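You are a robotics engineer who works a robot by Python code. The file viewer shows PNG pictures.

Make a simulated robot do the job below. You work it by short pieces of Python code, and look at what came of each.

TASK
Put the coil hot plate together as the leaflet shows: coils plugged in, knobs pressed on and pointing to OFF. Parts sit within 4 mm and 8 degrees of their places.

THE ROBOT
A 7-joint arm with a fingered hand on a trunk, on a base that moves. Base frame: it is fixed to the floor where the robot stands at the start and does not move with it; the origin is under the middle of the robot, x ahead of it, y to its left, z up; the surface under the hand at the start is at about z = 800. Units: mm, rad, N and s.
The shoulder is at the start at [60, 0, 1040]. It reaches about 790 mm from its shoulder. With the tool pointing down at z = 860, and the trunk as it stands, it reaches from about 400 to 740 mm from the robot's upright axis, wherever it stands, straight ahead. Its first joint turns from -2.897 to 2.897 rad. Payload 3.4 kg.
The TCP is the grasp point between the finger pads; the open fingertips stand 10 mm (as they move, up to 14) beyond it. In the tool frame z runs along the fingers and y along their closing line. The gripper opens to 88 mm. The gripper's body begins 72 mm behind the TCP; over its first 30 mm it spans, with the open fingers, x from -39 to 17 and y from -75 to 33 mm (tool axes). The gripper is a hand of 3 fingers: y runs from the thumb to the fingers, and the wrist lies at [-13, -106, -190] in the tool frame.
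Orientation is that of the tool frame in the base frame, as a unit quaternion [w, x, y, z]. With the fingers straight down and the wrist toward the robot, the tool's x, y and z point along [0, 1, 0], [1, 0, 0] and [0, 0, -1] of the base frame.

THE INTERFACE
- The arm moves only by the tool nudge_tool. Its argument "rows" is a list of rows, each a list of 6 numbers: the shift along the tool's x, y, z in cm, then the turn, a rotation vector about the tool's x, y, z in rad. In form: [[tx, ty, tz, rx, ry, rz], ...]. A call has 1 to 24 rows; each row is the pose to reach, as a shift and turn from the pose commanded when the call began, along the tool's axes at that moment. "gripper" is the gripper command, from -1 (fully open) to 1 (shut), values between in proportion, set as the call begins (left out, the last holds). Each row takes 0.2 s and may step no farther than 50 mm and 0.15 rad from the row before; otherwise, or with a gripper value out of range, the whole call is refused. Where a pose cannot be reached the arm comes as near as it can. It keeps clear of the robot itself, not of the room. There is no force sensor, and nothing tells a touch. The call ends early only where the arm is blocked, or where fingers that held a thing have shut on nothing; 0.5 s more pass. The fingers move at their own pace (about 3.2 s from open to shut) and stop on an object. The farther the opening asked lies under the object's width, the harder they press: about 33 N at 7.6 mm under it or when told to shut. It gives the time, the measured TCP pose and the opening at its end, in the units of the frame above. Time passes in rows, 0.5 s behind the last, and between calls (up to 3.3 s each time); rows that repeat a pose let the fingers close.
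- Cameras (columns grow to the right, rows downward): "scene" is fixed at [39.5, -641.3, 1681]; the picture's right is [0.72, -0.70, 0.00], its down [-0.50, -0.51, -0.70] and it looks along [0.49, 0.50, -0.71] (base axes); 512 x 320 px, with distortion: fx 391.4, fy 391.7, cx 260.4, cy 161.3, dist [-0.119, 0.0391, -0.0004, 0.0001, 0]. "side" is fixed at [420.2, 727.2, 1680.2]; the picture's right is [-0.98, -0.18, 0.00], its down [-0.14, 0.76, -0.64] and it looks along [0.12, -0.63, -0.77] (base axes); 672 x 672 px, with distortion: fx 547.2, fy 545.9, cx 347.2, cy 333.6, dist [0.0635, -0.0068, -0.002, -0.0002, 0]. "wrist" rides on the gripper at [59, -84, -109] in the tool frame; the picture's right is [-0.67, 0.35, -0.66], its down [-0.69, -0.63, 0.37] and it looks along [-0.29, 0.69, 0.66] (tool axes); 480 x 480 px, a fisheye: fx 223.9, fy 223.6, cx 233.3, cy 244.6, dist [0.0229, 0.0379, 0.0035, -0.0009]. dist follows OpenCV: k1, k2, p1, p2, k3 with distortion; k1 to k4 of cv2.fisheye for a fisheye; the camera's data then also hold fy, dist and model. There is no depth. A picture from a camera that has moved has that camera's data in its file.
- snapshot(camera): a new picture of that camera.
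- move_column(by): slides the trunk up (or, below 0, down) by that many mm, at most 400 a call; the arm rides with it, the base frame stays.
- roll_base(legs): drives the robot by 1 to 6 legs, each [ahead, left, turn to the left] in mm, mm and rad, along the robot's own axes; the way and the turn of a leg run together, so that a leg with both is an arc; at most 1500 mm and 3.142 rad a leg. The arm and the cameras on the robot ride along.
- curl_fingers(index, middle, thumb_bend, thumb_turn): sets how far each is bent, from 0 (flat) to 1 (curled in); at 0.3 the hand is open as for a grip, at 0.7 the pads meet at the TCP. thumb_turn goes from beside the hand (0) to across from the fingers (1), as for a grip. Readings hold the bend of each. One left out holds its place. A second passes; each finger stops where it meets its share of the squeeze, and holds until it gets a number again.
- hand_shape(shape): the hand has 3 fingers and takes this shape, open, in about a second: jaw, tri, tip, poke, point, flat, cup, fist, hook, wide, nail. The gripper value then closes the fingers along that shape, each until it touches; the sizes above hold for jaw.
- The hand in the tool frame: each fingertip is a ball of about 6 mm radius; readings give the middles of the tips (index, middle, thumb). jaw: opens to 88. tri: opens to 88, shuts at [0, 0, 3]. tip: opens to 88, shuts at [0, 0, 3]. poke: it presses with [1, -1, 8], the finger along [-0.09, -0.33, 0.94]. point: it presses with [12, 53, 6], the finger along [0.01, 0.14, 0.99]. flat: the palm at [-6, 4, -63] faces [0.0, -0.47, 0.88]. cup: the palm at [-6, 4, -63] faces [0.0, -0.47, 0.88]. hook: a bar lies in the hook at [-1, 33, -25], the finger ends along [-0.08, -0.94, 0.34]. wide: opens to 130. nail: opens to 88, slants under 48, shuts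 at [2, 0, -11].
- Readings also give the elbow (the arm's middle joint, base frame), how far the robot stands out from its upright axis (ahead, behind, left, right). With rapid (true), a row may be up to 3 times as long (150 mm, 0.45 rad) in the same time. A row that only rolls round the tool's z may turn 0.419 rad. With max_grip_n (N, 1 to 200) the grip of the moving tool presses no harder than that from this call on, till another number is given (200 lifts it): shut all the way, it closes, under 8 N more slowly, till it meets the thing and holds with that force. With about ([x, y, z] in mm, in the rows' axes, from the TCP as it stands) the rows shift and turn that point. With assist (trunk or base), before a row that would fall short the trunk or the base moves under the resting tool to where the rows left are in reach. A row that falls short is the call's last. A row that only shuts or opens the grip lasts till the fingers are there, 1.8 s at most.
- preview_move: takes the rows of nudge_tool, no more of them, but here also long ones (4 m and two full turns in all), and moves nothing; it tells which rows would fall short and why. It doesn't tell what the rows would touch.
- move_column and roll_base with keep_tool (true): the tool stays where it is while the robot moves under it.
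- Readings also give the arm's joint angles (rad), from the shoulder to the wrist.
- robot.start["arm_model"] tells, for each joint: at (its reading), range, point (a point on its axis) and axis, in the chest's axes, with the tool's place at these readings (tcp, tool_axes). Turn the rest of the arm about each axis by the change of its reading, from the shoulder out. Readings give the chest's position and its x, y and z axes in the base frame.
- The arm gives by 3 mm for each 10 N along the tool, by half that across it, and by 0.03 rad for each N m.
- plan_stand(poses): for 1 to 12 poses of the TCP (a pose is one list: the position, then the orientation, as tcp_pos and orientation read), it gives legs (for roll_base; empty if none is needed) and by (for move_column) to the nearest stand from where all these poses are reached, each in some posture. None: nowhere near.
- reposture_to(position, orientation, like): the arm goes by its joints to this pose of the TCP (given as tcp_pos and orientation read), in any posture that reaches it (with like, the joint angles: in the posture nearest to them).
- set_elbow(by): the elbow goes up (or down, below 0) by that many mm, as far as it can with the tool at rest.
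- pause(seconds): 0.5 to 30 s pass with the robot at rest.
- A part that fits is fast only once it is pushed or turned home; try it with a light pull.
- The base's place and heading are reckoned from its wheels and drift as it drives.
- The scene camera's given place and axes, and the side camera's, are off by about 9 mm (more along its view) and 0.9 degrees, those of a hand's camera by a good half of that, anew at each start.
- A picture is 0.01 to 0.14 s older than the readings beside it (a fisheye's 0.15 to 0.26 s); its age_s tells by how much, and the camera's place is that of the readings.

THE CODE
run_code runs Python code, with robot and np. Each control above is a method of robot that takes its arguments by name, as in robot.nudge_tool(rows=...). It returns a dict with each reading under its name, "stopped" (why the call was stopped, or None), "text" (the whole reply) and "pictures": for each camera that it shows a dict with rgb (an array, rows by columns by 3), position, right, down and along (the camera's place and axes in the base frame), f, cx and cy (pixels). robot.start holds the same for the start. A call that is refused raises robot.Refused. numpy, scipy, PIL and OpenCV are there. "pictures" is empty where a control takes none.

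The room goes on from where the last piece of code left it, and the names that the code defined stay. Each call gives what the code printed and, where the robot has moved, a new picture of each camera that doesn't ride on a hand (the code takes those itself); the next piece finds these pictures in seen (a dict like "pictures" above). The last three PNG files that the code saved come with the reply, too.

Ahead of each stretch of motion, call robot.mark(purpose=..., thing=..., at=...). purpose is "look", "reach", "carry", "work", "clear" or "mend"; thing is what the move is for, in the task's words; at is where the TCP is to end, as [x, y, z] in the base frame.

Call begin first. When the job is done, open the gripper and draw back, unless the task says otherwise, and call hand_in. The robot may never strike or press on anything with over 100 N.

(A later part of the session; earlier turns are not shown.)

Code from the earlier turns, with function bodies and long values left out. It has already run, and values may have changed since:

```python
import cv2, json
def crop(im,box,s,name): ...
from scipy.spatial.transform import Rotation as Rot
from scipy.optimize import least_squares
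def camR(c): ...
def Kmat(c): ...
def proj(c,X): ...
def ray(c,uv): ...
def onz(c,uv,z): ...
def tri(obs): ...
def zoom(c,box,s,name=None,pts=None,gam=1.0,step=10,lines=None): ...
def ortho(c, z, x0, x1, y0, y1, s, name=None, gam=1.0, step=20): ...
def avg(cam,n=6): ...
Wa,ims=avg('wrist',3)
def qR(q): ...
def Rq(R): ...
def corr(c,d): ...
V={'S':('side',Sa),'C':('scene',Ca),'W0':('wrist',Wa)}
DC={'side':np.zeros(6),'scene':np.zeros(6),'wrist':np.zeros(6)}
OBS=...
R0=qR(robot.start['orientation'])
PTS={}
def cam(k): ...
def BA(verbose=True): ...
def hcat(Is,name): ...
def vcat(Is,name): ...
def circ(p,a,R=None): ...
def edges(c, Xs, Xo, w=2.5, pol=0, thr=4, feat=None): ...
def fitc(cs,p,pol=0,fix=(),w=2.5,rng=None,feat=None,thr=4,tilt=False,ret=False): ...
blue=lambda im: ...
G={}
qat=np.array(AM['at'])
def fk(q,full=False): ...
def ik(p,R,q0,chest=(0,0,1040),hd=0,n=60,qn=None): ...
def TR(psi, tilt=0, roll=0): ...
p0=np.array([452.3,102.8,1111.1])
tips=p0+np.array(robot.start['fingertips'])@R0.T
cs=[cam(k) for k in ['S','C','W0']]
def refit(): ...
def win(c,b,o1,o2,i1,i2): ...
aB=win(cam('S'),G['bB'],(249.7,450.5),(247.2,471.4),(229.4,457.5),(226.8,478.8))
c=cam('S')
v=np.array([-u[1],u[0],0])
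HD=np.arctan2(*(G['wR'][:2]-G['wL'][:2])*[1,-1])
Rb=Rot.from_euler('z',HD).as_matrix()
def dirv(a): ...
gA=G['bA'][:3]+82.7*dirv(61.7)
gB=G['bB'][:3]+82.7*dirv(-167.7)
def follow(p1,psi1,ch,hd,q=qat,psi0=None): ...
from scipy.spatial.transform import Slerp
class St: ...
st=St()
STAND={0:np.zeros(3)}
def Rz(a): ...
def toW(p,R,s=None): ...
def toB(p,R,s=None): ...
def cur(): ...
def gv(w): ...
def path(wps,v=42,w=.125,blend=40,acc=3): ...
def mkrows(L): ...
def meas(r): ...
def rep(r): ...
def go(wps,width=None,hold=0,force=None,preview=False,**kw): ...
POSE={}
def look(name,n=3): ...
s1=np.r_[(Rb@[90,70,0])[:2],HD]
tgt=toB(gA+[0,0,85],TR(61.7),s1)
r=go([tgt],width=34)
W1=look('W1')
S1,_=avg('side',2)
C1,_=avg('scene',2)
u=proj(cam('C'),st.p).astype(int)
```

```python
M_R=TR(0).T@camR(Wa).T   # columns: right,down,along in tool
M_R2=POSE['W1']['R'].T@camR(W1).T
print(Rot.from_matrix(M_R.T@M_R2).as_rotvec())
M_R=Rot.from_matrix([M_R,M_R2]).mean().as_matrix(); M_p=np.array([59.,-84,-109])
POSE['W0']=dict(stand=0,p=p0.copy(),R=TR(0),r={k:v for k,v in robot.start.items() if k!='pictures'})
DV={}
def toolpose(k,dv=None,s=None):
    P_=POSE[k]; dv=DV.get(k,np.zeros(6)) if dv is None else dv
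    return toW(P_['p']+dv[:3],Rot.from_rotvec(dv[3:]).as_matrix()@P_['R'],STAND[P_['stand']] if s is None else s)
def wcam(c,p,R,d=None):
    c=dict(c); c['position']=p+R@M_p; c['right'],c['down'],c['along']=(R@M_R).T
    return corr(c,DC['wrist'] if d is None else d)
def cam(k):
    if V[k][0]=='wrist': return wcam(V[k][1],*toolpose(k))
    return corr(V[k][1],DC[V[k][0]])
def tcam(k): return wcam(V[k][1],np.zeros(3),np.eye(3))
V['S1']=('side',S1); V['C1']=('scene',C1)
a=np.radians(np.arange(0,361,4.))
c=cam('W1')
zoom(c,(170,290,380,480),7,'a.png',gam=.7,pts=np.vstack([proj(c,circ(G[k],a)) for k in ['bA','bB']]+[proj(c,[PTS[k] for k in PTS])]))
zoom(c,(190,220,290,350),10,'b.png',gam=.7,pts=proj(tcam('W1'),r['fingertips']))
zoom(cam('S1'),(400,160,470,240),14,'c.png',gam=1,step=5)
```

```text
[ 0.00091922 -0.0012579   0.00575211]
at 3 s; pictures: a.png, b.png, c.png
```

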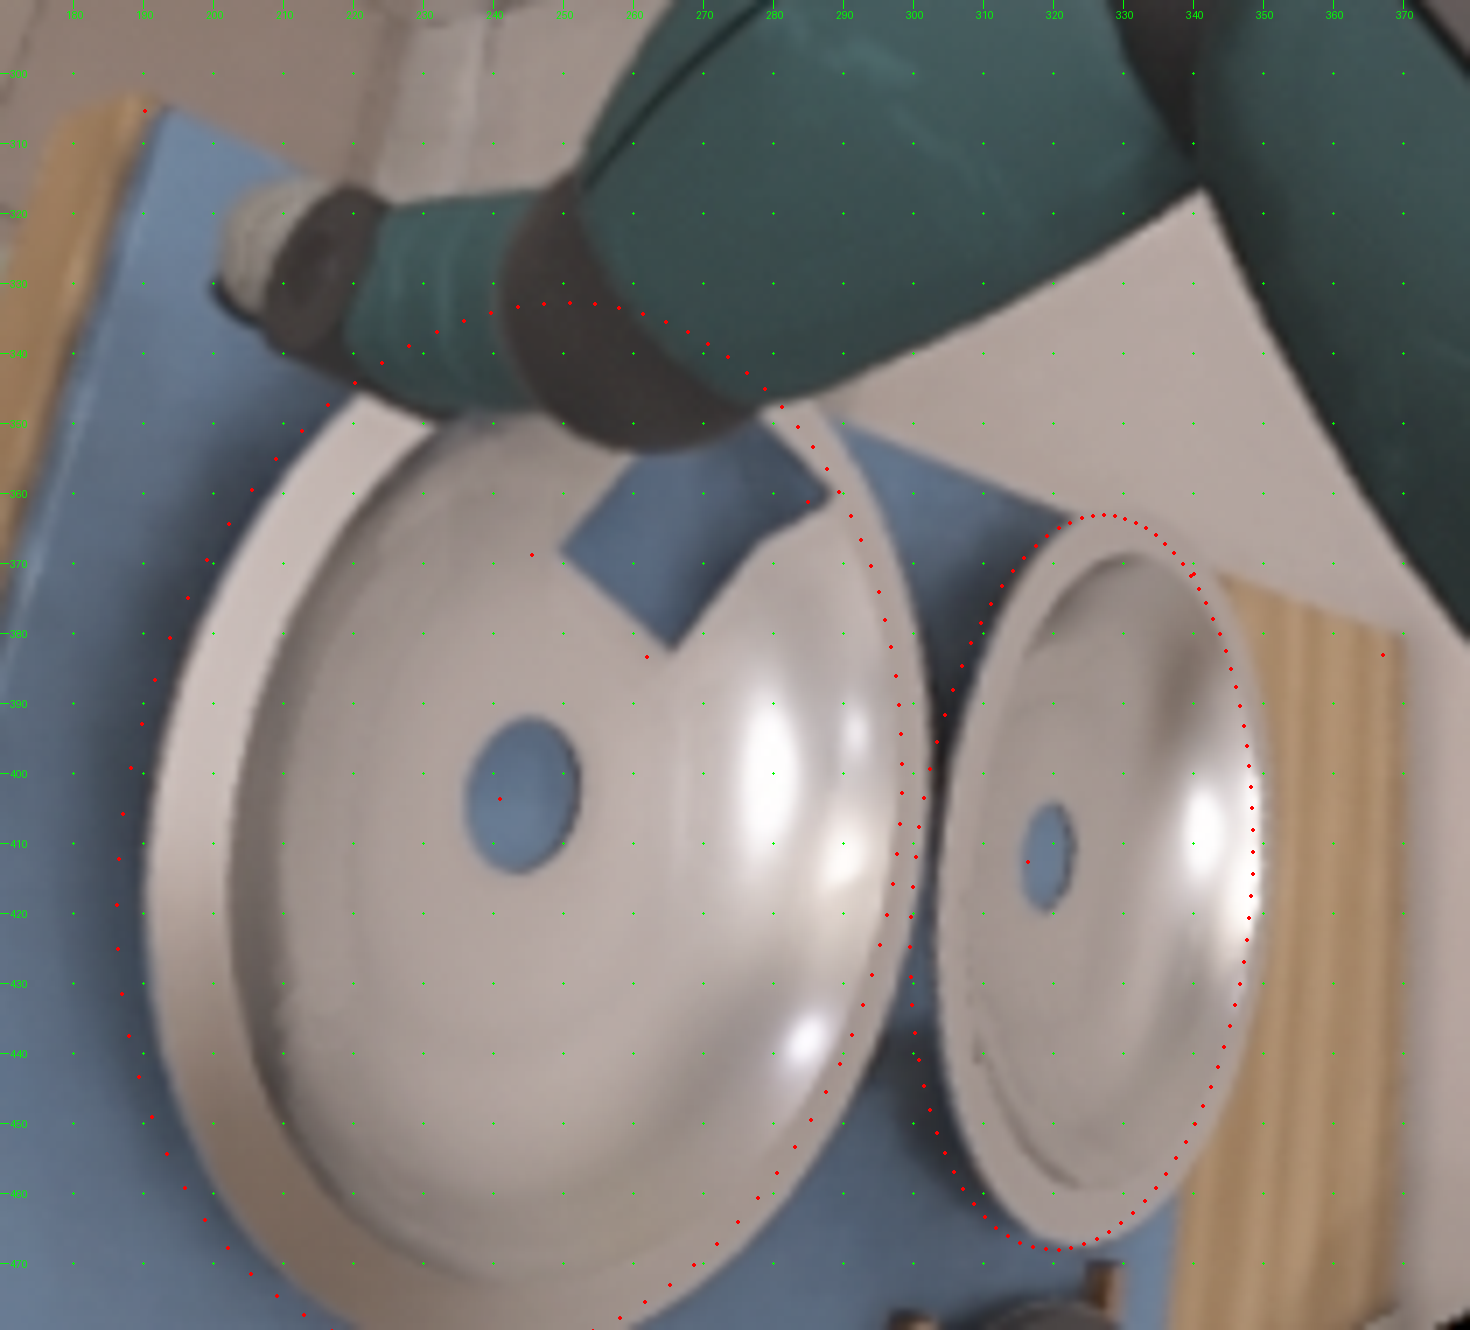

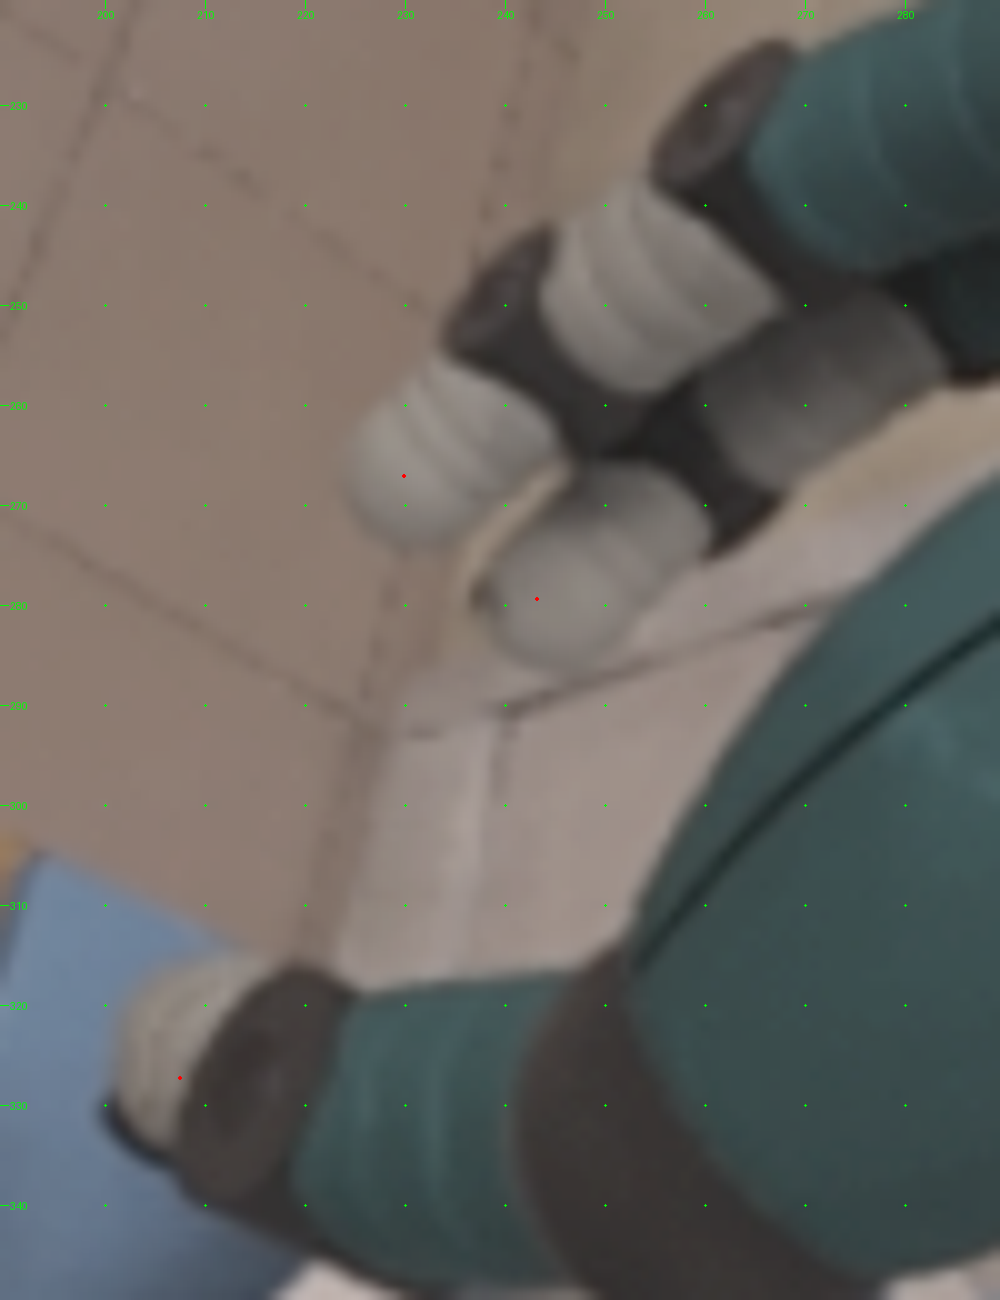

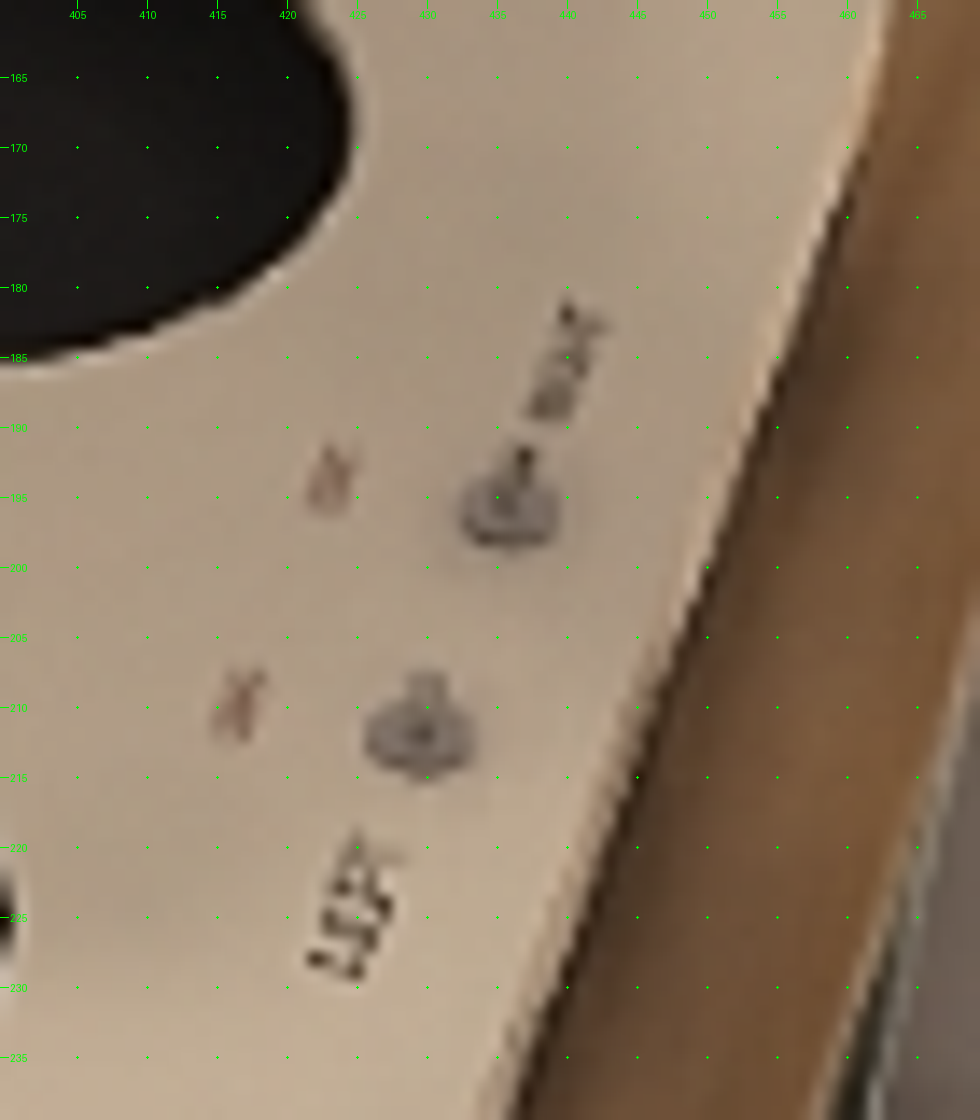

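```python
def addobs(k,d):
    for n,uv in d.items(): OBS.setdefault(n,{})[k]=uv
addobs('W1',{'holeA':(244.2,403.1),'holeB':(319.3,412),'wA1':(265.5,382.9),'wA2':(249,368),'wA3':(288.4,360.6),'mat1':(193.3,304.3)})
addobs('S',{'offL':(416.5,209.7),'offR':(423.1,193.7),'wA1':(279.8,513.8),'wA2':(297,528.8),'wA3':(261.8,526),'wA4':(279.6,542)})
addobs('W0',{'wA3':(49.4,142.7),'wA4':(29.5,143.4),'wA1':(50.2,164.3),'wA2':(31.5,166.3)})
ft0=np.array(robot.start['fingertips']); ft1=np.array(POSE['W1']['r']['fingertips'])
TIPW=[(ft0[0],(244.5,242.5),1.),(ft0[1],(255.7,255),1.),(ft0[2],(192.5,363.5),2),(ft1[0],(231.2,266.6),1.),(ft1[1],(245.3,279.2),1.),(ft1[2],(210.3,325.5),1.5)]
TIPF=[('S','W0',ft0[0],(370.3,251.7),1.),('S','W0',ft0[2],(434.8,257.7),1.),('C','W0',ft0[1],(189.5,86.2),1.),('C','W0',ft0[2],(154.8,101.5),1.),('C','W1',ft1[2],(113.2,102.7),.8),('C','W1',ft1[1],(114,94.3),1)]
CIR={'bA':G['bA'][:4].copy(),'bB':G['bB'][:4].copy(),'bAi':G['bA'][:4]+[0,0,.2,-11.8],'bBi':G['bB'][:4]+[0,0,.2,-11.8],'wL':G['wL'][:4].copy(),'wR':G['wR'][:4].copy(),'rA':G['rA'][:4].copy(),'rB':G['rB'][:4].copy()}
POL={'bA':-1,'bB':-1,'bAi':0,'bBi':0,'wL':1,'wR':1,'rA':1,'rB':1}
HM=np.zeros((480,480),np.uint8); cv2.fillPoly(HM,[np.int32([(215,270),(232,235),(262,215),(312,200),(372,218),(436,255),(480,235),(480,480),(405,462),(385,420),(385,398),(340,328),(295,348),(262,360),(222,378),(180,380),(176,345),(196,312)])],1)
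EO={}
def addedges(k,names,w=2.,rng=None):
    c=cam(k); a=np.radians(np.arange(0,360,4.))
    for n in names:
        p=CIR[n]; e,nn,ok=edges(c,circ(p,a),circ(p+[0,0,0,1],a),w,POL[n],5)
        if V[k][0]=='wrist':
            ee=np.clip(e.round().astype(int),0,479); ok&=(HM[ee[:,1],ee[:,0]]==0)&(np.hypot(e[:,0]-233,e[:,1]-244)<255)
        if n in('wL','wR'):
            d=c['position']-p[:3]; ok&=np.cos(a-np.arctan2(d[1],d[0]))>.25; ok&=np.cos(a-HD)<.93
        if rng is not None: ok&=((np.degrees(a)-rng[0])%360<=rng[1]-rng[0])
        if ok.sum()>5: EO[k,n]=(a[ok],e[ok],nn[ok])
SPRI={}
SAMEZ=[('medA','medB'),('holeA','holeB'),('sL1','sR1'),('sL2','sR2'),('kA','kB'),('mat1','mat2'),('mat1','mat3'),('offL','offR')]
def BA(verbose=False):
    names=[n for n in OBS if len(OBS[n])>1]; cn=[n for n in CIR if any(k[1]==n for k in EO)]
    used=[k for k in V if any(k in OBS[n] for n in names) or any(e[0]==k for e in EO)]
    wv=[k for k in used if V[k][0]=='wrist']; ss=[s for s in STAND if s>0]
    X0=np.array([PTS[n] if n in PTS else tri([(cam(k),uv) for k,uv in OBS[n].items()])[0] for n in names])
    byv={k:([i for i,n in enumerate(names) if k in OBS[n]],np.array([OBS[n][k] for n in names if k in OBS[n]])) for k in used}
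    parts=[np.concatenate(list(DC.values())),X0.ravel(),np.array([CIR[n] for n in cn]).ravel(),np.array([DV.get(k,np.zeros(6)) for k in wv]).ravel(),np.array([STAND[s] for s in ss]).ravel()]
    sp=np.cumsum([len(p) for p in parts])[:-1]
    pri={}
    for k in wv:
        p,R=meas(POSE[k]['r']); pri[k]=POSE[k].get('wt',.4)*np.r_[p-POSE[k]['p'],Rot.from_matrix(R@POSE[k]['R'].T).as_rotvec()]
    def unpack(x):
        a,b,c,d,e=np.split(x,sp)
        return dict(zip(DC,a.reshape(3,6))),b.reshape(-1,3),dict(zip(cn,c.reshape(-1,4))),dict(zip(wv,d.reshape(-1,6))),{0:np.zeros(3),**dict(zip(ss,e.reshape(-1,3)))}
    def f(x):
        d,X,C,dv,S=unpack(x); r=[]
        tp={k:toolpose(k,dv[k],S[POSE[k]['stand']]) for k in wv}
        cs={k:(wcam(V[k][1],*tp[k],d['wrist']) if k in wv else corr(V[k][1],d[V[k][0]])) for k in used}
        for k,(ii,uv) in byv.items():
            if ii: r.append(((proj(cs[k],X[ii])-uv)/.35).ravel())
        for (k,n),(a,e,nn) in EO.items(): r.append(((proj(cs[k],circ(C[n],a))-e)*nn).sum(1)/(1.6 if n[0]=='r' else .7))
        tc=wcam(Wa,np.zeros(3),np.eye(3),d['wrist'])
        r.append(((proj(tc,[t[0] for t in TIPW])-[t[1] for t in TIPW])/np.array([t[2] for t in TIPW])[:,None]).ravel())
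        for k,w,p,uv,s in TIPF: r.append((proj(cs[k],tp[w][0]+tp[w][1]@p)-uv)/s)
        for k in d: r.append(d[k]/((.6 if k=='wrist' else 1)*np.array([5,5,8,.009,.009,.009])))
        for k in wv: r.append((dv[k]-pri[k])/np.array([.6,.6,.6,.002,.002,.002])/POSE[k].get('sig',1))
        for s in ss: r.append((S[s]-SPRI[s])/[20,20,.03])
        r.append([(X[names.index(a),2]-X[names.index(b),2])/.4 for a,b in SAMEZ])
        r.append([(C[a][j]-C[b][j])/.1 for a,b in [('bA','bB'),('wL','wR'),('rA','rB'),('bAi','bBi')] if a in C and b in C for j in (2,3)])
        return np.concatenate(r)
    s=least_squares(f,np.concatenate(parts),loss='soft_l1',f_scale=1.5,x_scale='jac',max_nfev=15)
    d,X,C,dv,S=unpack(s.x); DC.update(d); PTS.update(zip(names,X)); CIR.update(C); DV.update(dv); STAND.update(S)
    for k in d: print(k,d[k].round(4))
    for k in wv[-6:]: print(k,dv[k].round(4),'res',[np.abs(proj(cam(k),PTS[n])-OBS[n][k]).max().round(1).item() for n in names if k in OBS[n]])
    print({k:v.round(4).tolist() for k,v in S.items()}); print({k:v.round(1).tolist() for k,v in C.items()})
for k in ['S','C']: addedges(k,['bA','bB','bAi','bBi','rA','rB'])
for k in ['S1','C']: addedges(k,['wL','wR'])
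import time; t=time.time(); BA()
addedges('W0',list(CIR)); addedges('W1',['bA','bB','bAi','bBi']); BA(); print(time.time()-t, PTS['mat1'])
```

```text
side [-2.7107  2.2615 -2.7281 -0.0064  0.0003 -0.0013]
scene [ 0.2833 -4.0487  4.1307  0.0088  0.0018 -0.0041]
wrist [ 1.634  -4.5086  5.1606  0.002  -0.0047  0.0018]
W0 [ 0.4944  0.0174  0.5172 -0.0005  0.0001  0.0002] res [0.2, 0.1, 0.0, 0.2, 0.5, 0.1, 0.7, 0.1, 0.2, 0.3, 0.3, 0.2, 0.3, 0.4, 0.1, 0.3, 0.3, 0.1, 0.3, 0.1, 0.2, 0.0, 0.4, 0.6, 0.0]
W1 [-0.1105 -0.3908 -1.0819  0.0012  0.0025 -0.0004] res [0.1, 0.2, 0.1, 0.0, 0.3, 0.1]
{0: [0.0, 0.0, 0.0]}
{'bA': [553.4, 395.5, 833.9, 88.1], 'bB': [734.7, 369.7, 833.9, 88.1], 'bAi': [553.5, 395.5, 833.9, 76.4], 'bBi': [734.6, 369.6, 833.9, 76.5], 'wL': [561.3, -243.8, 870.3, 79.9], 'wR': [527.7, -475.6, 870.3, 80.0], 'rA': [519.4, 197.7, 816.9, 94.2], 'rB': [709.5, 170.2, 816.9, 94.2]}
side [-2.8803  1.9816 -2.097  -0.0064  0.0007 -0.0024]
scene [ 0.1905 -4.7687  5.8904  0.009   0.0012 -0.0046]
wrist [ 1.5739 -4.4916  5.1451  0.0018 -0.0046  0.0017]
W0 [0.4728 0.0882 0.8204 0.0002 0.0001 0.0014] res [0.2, 0.1, 0.0, 0.3, 0.5, 0.1, 0.6, 0.2, 0.0, 0.3, 0.3, 0.2, 0.2, 0.7, 0.1, 0.3, 0.3, 0.0, 0.3, 0.0, 0.2, 0.1, 0.4, 0.6, 0.1]
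W1 [-0.0981 -0.4664 -1.39    0.0009  0.0019 -0.0016] res [0.3, 0.1, 0.2, 0.2, 0.1, 0.2]
{0: [0.0, 0.0, 0.0]}
{'bA': [552.9, 395.4, 835.1, 88.0], 'bB': [733.7, 369.9, 835.0, 88.0], 'bAi': [552.8, 395.6, 835.5, 76.2], 'bBi': [733.5, 370.0, 835.5, 76.2], 'wL': [561.0, -242.6, 871.7, 79.9], 'wR': [527.6, -474.1, 871.7, 79.9], 'rA': [519.1, 198.3, 818.4, 94.1], 'rB': [708.6, 171.1, 818.4, 94.1]}
3.8721463680267334 [465.04995385 500.56540311 808.43333432]
at 3 s; pictures: none, as the robot has not moved
```

```python
def roll_to(s):
    b=STAND[st.stand]; d=Rz(-b[2])@np.r_[s[:2]-b[:2],0]; th=s[2]-b[2]
    if abs(th)>1e-4: d=Rz(-th/2)@d*(th/2)/np.sin(th/2)
    o=np.array(st.last['robot x, y, heading'])
    r=robot.roll_base(legs=[[float(d[0]),float(d[1]),float(th)]])
    st.stand+=1; STAND[st.stand]=np.array(s,float); SPRI[st.stand]=np.array(s,float)
    print(s,o,r['robot x, y, heading'],r['chest axes'][0]); rep(r); return r
r=roll_to(s1)
look('W2'); V['S2']=('side',avg('side',2)[0]); V['C2']=('scene',avg('scene',2)[0])
AA=np.radians(np.arange(0,361,4.))
def over(k,box,s,name,names=None,extra=None,gam=.7,step=20):
    c=cam(k); pts=[proj(c,circ(CIR[n],AA)) for n in (CIR if names is None else names)]+[proj(c,[PTS[n] for n in PTS])]
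    if extra is not None: pts.append(proj(c,extra))
    return zoom(c,box,s,name,gam=gam,pts=np.vstack(pts),step=step)
over('W2',(100,240,380,480),5,'a.png',step=10)
def tipsW(k):
    p,R=toolpose(k); return p+np.array(POSE[k]['r']['fingertips'])@R.T
over('C2',(110,40,210,130),12,'b.png',extra=tipsW('W2'),step=10)
```

```text
[99.0291522  56.50864548 -0.142502  ] [-0.7   -3.     0.001] [101.4, 51.9, -0.143] [0.9894, -0.1451, -0.0001]
t 4.8 stop None cmdW [592.4 468.1 917.1] meas-cmd [ 3.  -0.3 -1.6] [ 0.002  0.004 -0.006] w 33.0 tips [[4.5, 23.4, 3.6], [-9.2, 22.9, 2.8], [0.1, -24.5, 2.3]] q [-0.55, 0.848, 0.463, 1.176, -0.131, 0.572, -0.363] chest [100.5, 56.7, 1040.6]
at 5 s; pictures: scene, side, a.png, b.png
```

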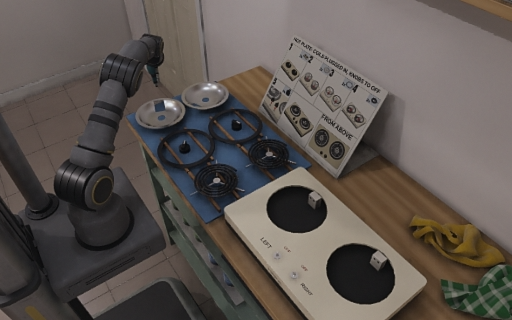

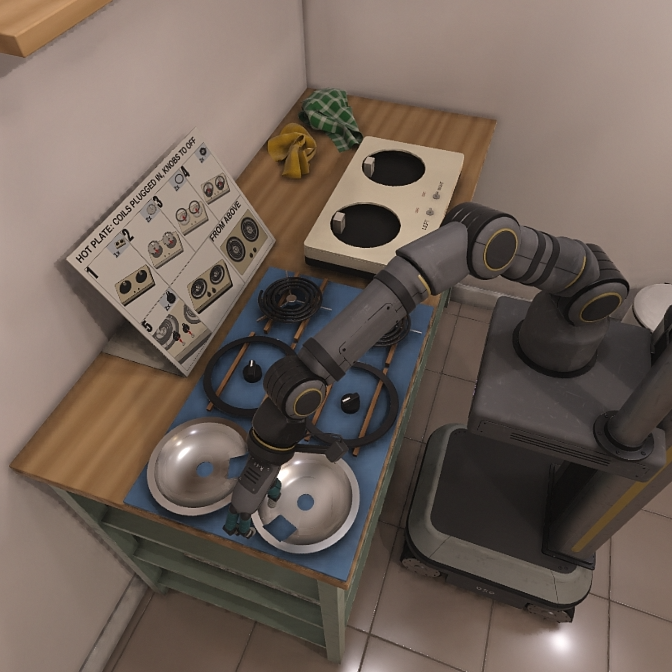

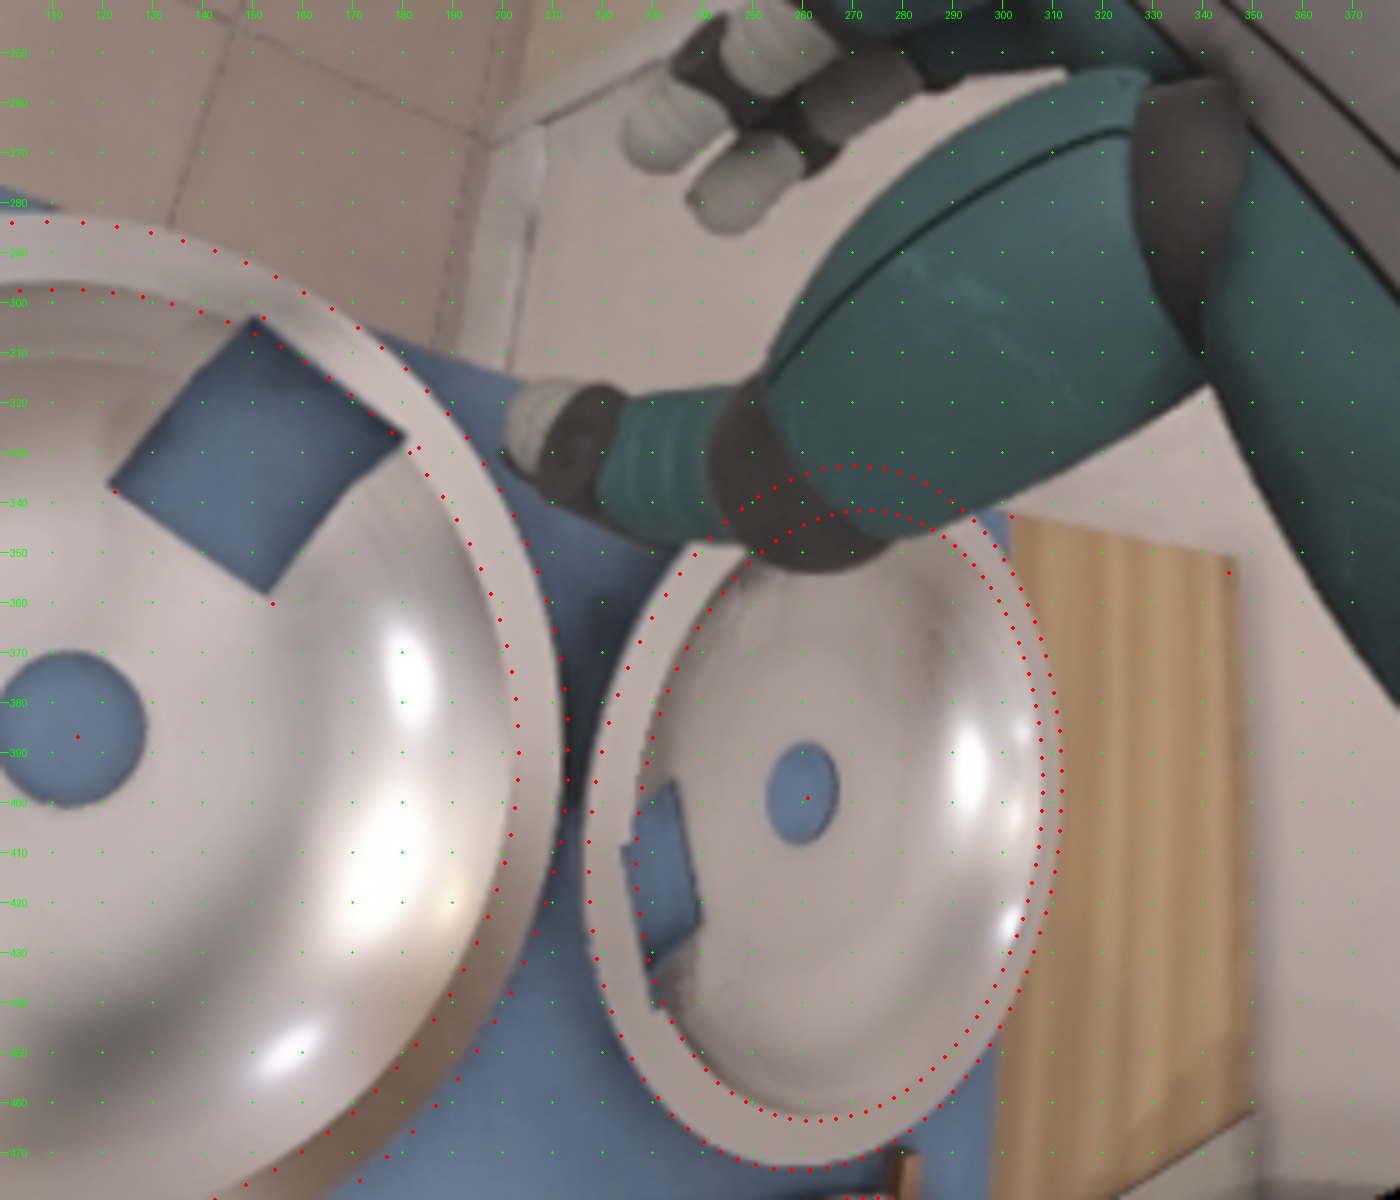

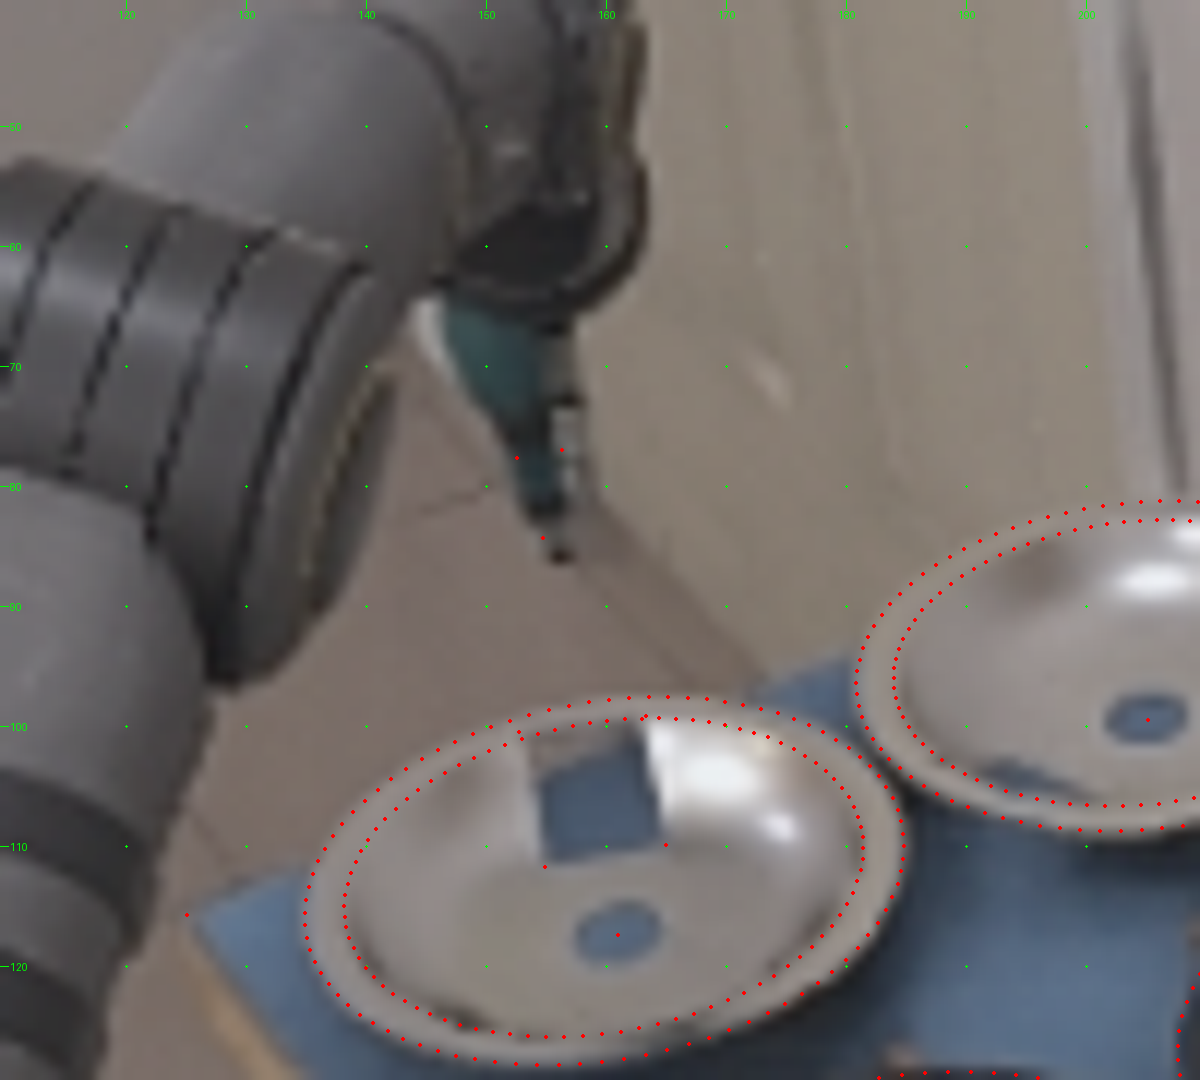

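```python
addobs('W2',{'holeA':(113.5,385.5),'holeB':(260.1,398.1),'wA1':(152.7,359),'wA2':(120.8,336.2),'wA3':(181,326.6),'wA4':(150,302.5),'mat2':(301.3,341.8),'wB1':(234.5,395.3),'wB2':(240.2,424),'wB3':(223.6,408.8),'wB4':(230,441.8)})
addobs('S',{'wB1':(226.8,478.8),'wB2':(229.4,457.5),'wB3':(247.2,471.4),'wB4':(249.7,450.5)})
POSE['W2']['r']=POSE['W1']['r']
TIPF+=[('C','W2',ft1[2],(155.9,84.3),.8),('C','W2',ft1[1],(157.4,77.6),1)]
BA(); addedges('W2',['bA','bB','bAi','bBi']); BA()
for b in 'AB':
    Q=np.array([PTS['w%s%d'%(b,i)] for i in (1,2,3,4)])-CIR['b'+b][:3]; m=Q.mean(0); an=np.arctan2(m[1],m[0]); print(np.degrees(an),(Q@Rz(an)).round(1).tolist())
print(PTS['mat1'],PTS['holeA'])
zoom(cam('W2'),(95,280,200,405),11,'a.png',gam=.8,step=5)
```

```text
side [-3.0358  2.7118 -2.327  -0.0058  0.0008 -0.0023]
scene [ 0.43   -4.6309  4.8703  0.0087  0.0013 -0.0046]
wrist [ 1.618  -4.5921  5.0837  0.0015 -0.0046  0.0018]
W0 [ 0.48   -0.003   0.5142 -0.0002  0.      0.0014] res [0.2, 0.1, 0.0, 0.3, 0.5, 0.1, 0.6, 0.2, 0.0, 0.3, 0.3, 0.1, 0.2, 0.6, 0.1, 0.3, 0.3, 0.0, 0.3, 0.0, 0.1, 0.1, 0.4, 0.6, 0.4]
W1 [-0.106  -0.3776 -1.8425  0.0011  0.0022 -0.0016] res [0.3, 0.0, 0.2, 0.2, 0.1, 0.5]
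W2 [-0.1061 -0.3384 -0.3257  0.001   0.0015 -0.0001] res [0.1, 0.2, 0.1, 0.1, 0.1, 0.4, 0.3, 0.1, 0.1, 0.1, 0.2]
{0: [0.0, 0.0, 0.0], 1: [99.8653, 57.2125, -0.1462]}
{'bA': [553.0, 395.4, 834.4, 88.1], 'bB': [734.0, 369.9, 834.4, 88.0], 'bAi': [553.0, 395.7, 834.8, 76.3], 'bBi': [733.8, 370.0, 834.8, 76.3], 'wL': [561.1, -243.2, 871.3, 80.0], 'wR': [527.7, -475.0, 871.3, 80.0], 'rA': [519.2, 198.1, 817.8, 94.2], 'rB': [708.8, 170.9, 817.8, 94.2]}
side [-3.2172  2.7412 -2.2852 -0.0059  0.001  -0.0023]
scene [ 0.6139 -4.498   4.9107  0.0087  0.0012 -0.0044]
wrist [ 1.696  -4.5347  5.1068  0.0019 -0.005   0.0025]
W0 [ 0.4844 -0.0306  0.4487 -0.0009  0.0005  0.0014] res [0.2, 0.1, 0.0, 0.3, 0.5, 0.1, 0.6, 0.3, 0.1, 0.3, 0.3, 0.2, 0.2, 0.6, 0.1, 0.3, 0.3, 0.0, 0.3, 0.0, 0.2, 0.1, 0.4, 0.6, 0.4]
W1 [-0.1141 -0.3474 -1.8179  0.0007  0.0019 -0.0017] res [0.2, 0.1, 0.2, 0.2, 0.2, 0.5]
W2 [-0.1057 -0.3392 -0.2451  0.0022  0.0024 -0.0001] res [0.1, 0.2, 0.1, 0.1, 0.1, 0.4, 0.3, 0.1, 0.1, 0.2, 0.2]
{0: [0.0, 0.0, 0.0], 1: [100.2495, 56.3355, -0.1448]}
{'bA': [553.0, 395.5, 834.4, 88.1], 'bB': [734.0, 369.9, 834.3, 88.0], 'bAi': [553.1, 395.7, 834.7, 76.3], 'bBi': [733.7, 370.0, 834.7, 76.3], 'wL': [561.1, -243.2, 871.1, 80.0], 'wR': [527.7, -475.0, 871.1, 80.0], 'rA': [519.2, 198.1, 817.6, 94.2], 'rB': [708.8, 170.9, 817.6, 94.2]}
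61.96345505028636 [[40.1, -18.5, -23.3], [40.6, 18.8, -23.9], [76.5, -19.0, -0.1], [76.8, 18.8, 0.3]]
-168.04891848656916 [[39.4, -18.2, -25.5], [39.4, 19.8, -25.1], [77.1, -19.2, 1.0], [77.8, 17.7, 1.6]]
[465.16795381 500.80528776 807.6285672 ] [552.79920038 395.54119158 810.7053697 ]
at 5 s; pictures: a.png
```

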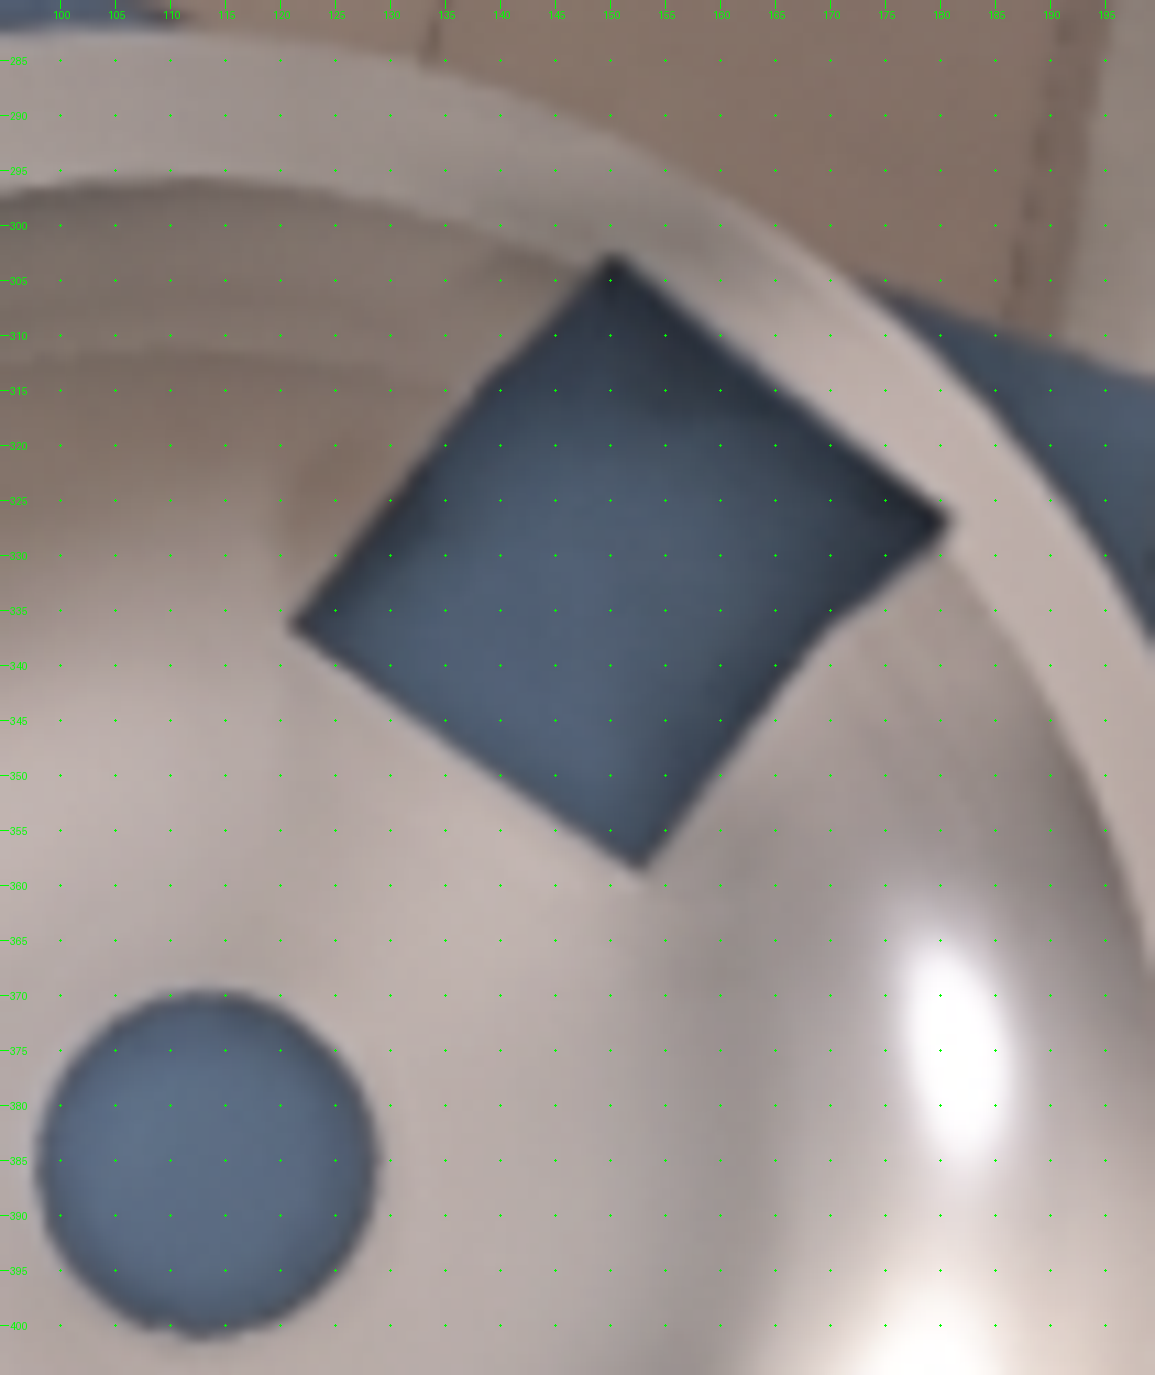

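```python
Rg=TR(61.9,5); gA=CIR['bA'][:3]+82.1*dirv(61.9)+Rg[:,0]*1; gA[2]=836.6
r=go([(gA,Rg)],v=25)
look('W3')
over('W3',(100,200,380,480),5,'a.png',step=10)
```

```text
t 6.9 stop None cmdW [590.8 468.4 836.6] meas-cmd [ 1.5  0.8 -2.7] [ 0.002  0.003 -0.   ] w 33.0 tips [[4.5, 23.4, 3.6], [-9.2, 22.9, 2.8], [0.1, -24.5, 2.3]] q [-0.494, 0.965, 0.501, 1.318, -0.138, 0.267, -0.443] chest [100.2, 56.6, 1040.6]
at 7 s; pictures: scene, side, a.png
```

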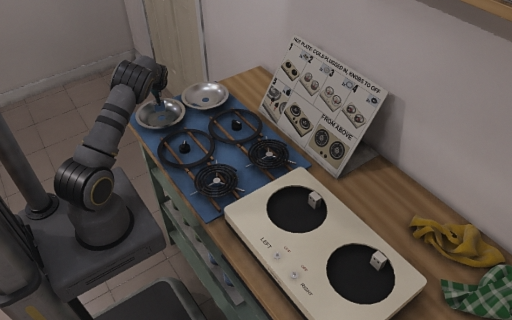

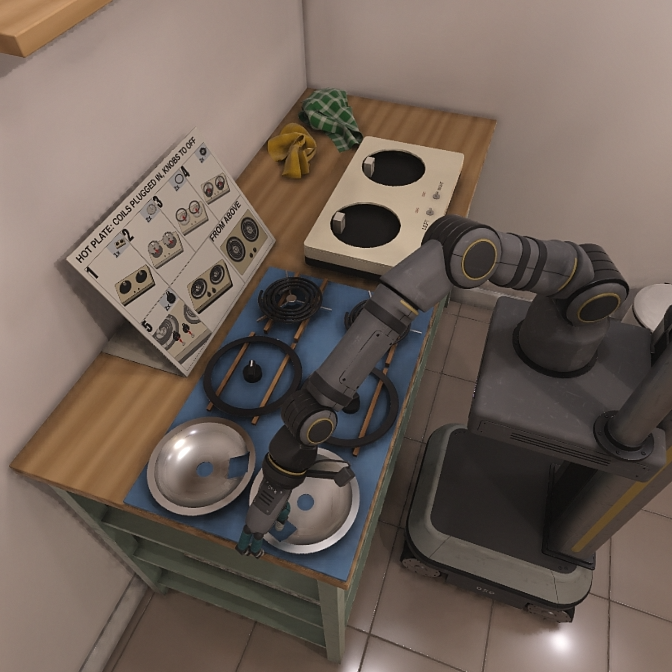

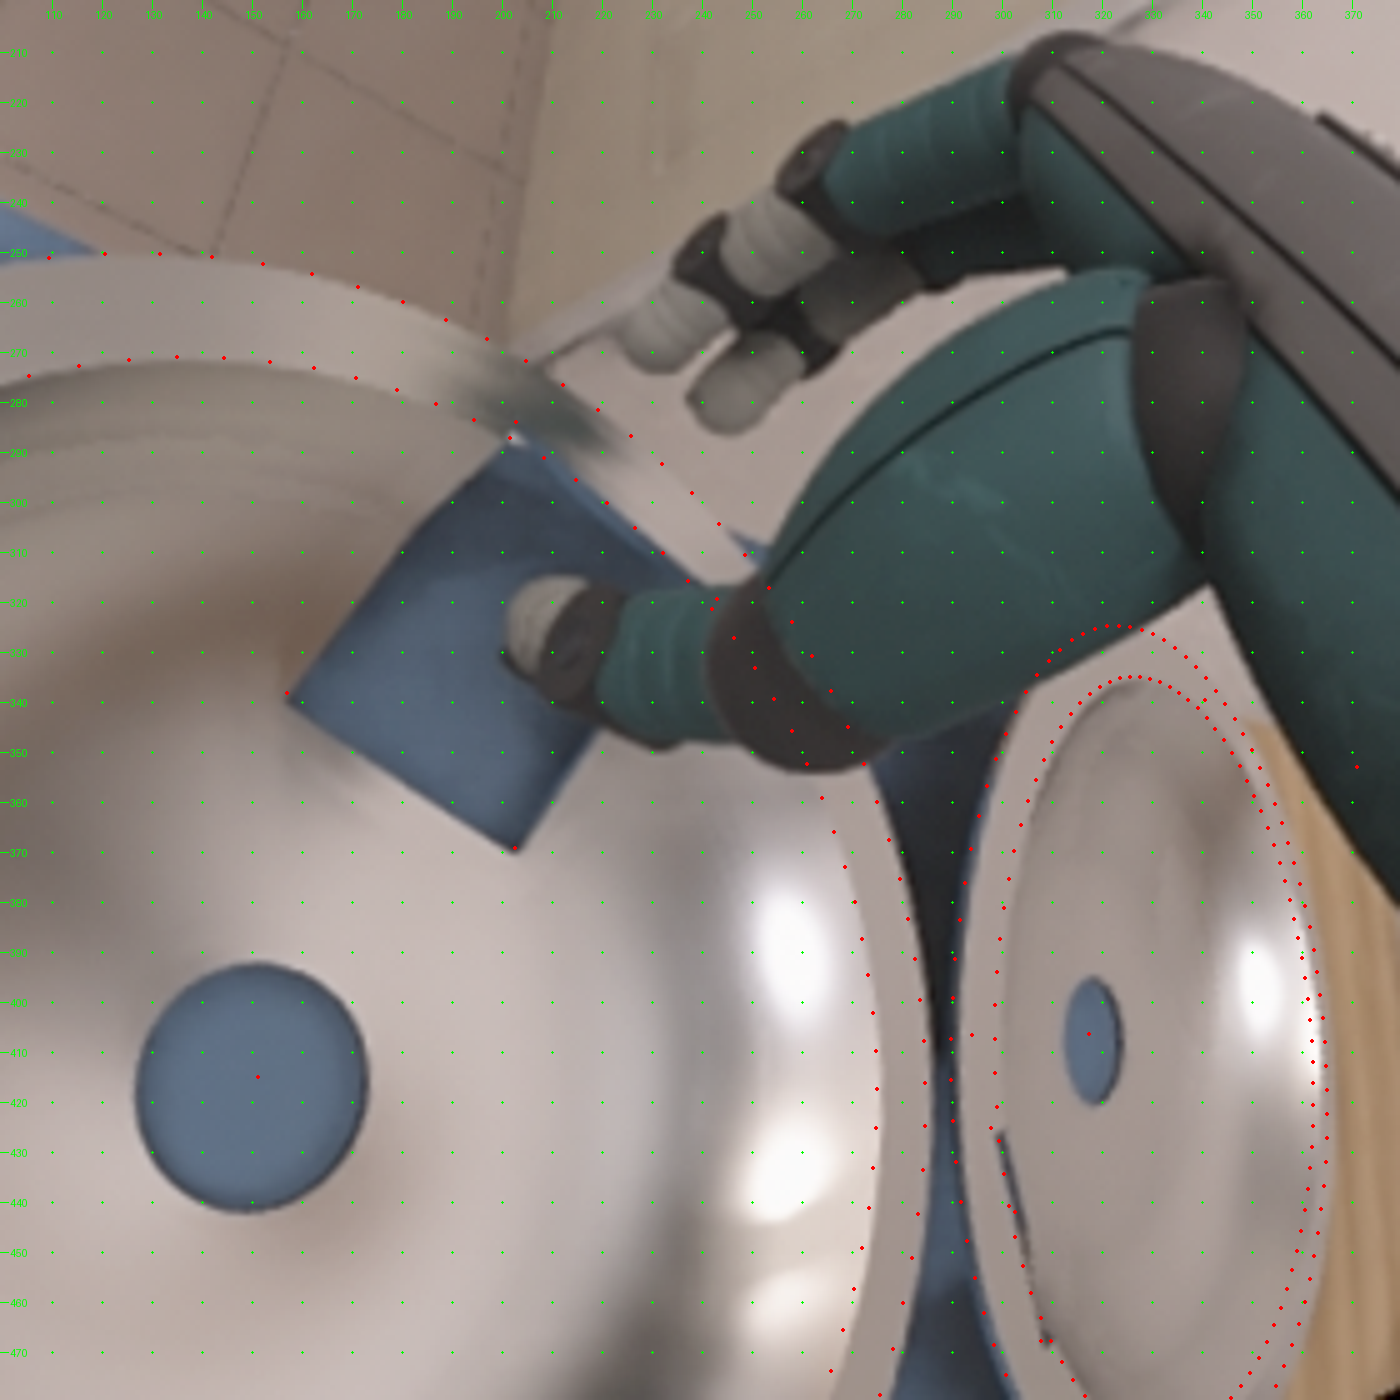

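```python
addobs('W3',{'holeB':(318.3,407.7),'wA1':(202.7,370.5),'wA2':(156.5,339.7),'wA4':(202.2,284.8)})
addedges('W3',['bA','bB','bAi','bBi']); BA()
print(((tipsW('W3')-CIR['bAi'][:3])@Rz(np.radians(61.9))).round(1))
r=go([],width=0,hold=2)
look('W4')
Ia=over('W4',(100,200,380,480),3,None,step=20)
robot.mark(purpose='carry',thing='drip bowl',at=[643.,-255.,884.])
r=go([(gA+[0,0,20],Rg)],v=10,acc=2)
look('W5')
Ib=over('W5',(100,200,380,480),3,None,step=20)
hcat([Ia,Ib],'a.png')
```

```text
side [-2.9728  2.8264 -2.1676 -0.0057  0.0008 -0.0024]
scene [ 0.4978 -4.7326  5.0279  0.0087  0.0012 -0.0046]
wrist [ 1.6451 -4.5586  5.1007  0.0017 -0.0048  0.002 ]
W0 [ 0.4843  0.0106  0.5156 -0.0005  0.0002  0.0014] res [0.2, 0.1, 0.0, 0.3, 0.5, 0.1, 0.6, 0.2, 0.0, 0.3, 0.3, 0.2, 0.2, 0.6, 0.1, 0.3, 0.3, 0.0, 0.3, 0.0, 0.2, 0.1, 0.4, 0.6, 0.6]
W1 [-0.1113 -0.3912 -1.8201  0.0008  0.002  -0.0017] res [0.3, 0.1, 0.2, 0.1, 0.3, 0.5]
W2 [-0.061  -0.6872 -0.2269  0.0018  0.0024 -0.    ] res [0.1, 0.2, 0.1, 0.1, 0.1, 0.5, 0.3, 0.1, 0.1, 0.2, 0.3]
W3 [ 0.5743  0.6768 -1.1511  0.0005  0.0008 -0.0002] res [0.2, 0.1, 0.1, 0.2]
{0: [0.0, 0.0, 0.0], 1: [100.2023, 56.6557, -0.1446]}
{'bA': [553.0, 395.4, 834.5, 88.1], 'bB': [734.0, 369.9, 834.5, 88.0], 'bAi': [553.0, 395.6, 834.8, 76.3], 'bBi': [733.6, 369.9, 834.9, 76.3], 'wL': [561.1, -243.1, 871.3, 79.9], 'wR': [527.7, -474.9, 871.3, 79.9], 'rA': [519.1, 198.1, 817.8, 94.1], 'rB': [708.8, 170.9, 817.8, 94.1]}
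[[106.7   5.4  -0.9]
 [106.1  -8.3  -0.1]
 [ 58.9   1.   -3.8]]
t 9.0 stop None cmdW [590.7 468.8 836.6] meas-cmd [ 2.8 -2.1 -1.6] [ 0.002  0.003 -0.   ] w 0.1 tips [[5.6, 4.4, 4.6], [-9.2, 5.7, 3.2], [-0.5, -9.6, 1.8]] q [-0.49, 0.963, 0.503, 1.321, -0.138, 0.265, -0.443] chest [100.2, 56.5, 1040.6]
t 10.5 stop None cmdW [590.8 468.4 856.6] meas-cmd [ 2.   0.4 -1.8] [ 0.002  0.003 -0.   ] w 0.1 tips [[4.6, -7.4, -0.2], [-9.6, 2.6, 2.2], [-2.9, 2.9, -1.2]] q [-0.485, 0.922, 0.51, 1.325, -0.133, 0.302, -0.435] chest [100.2, 56.5, 1040.6]
at 10 s; pictures: scene, side, a.png
```

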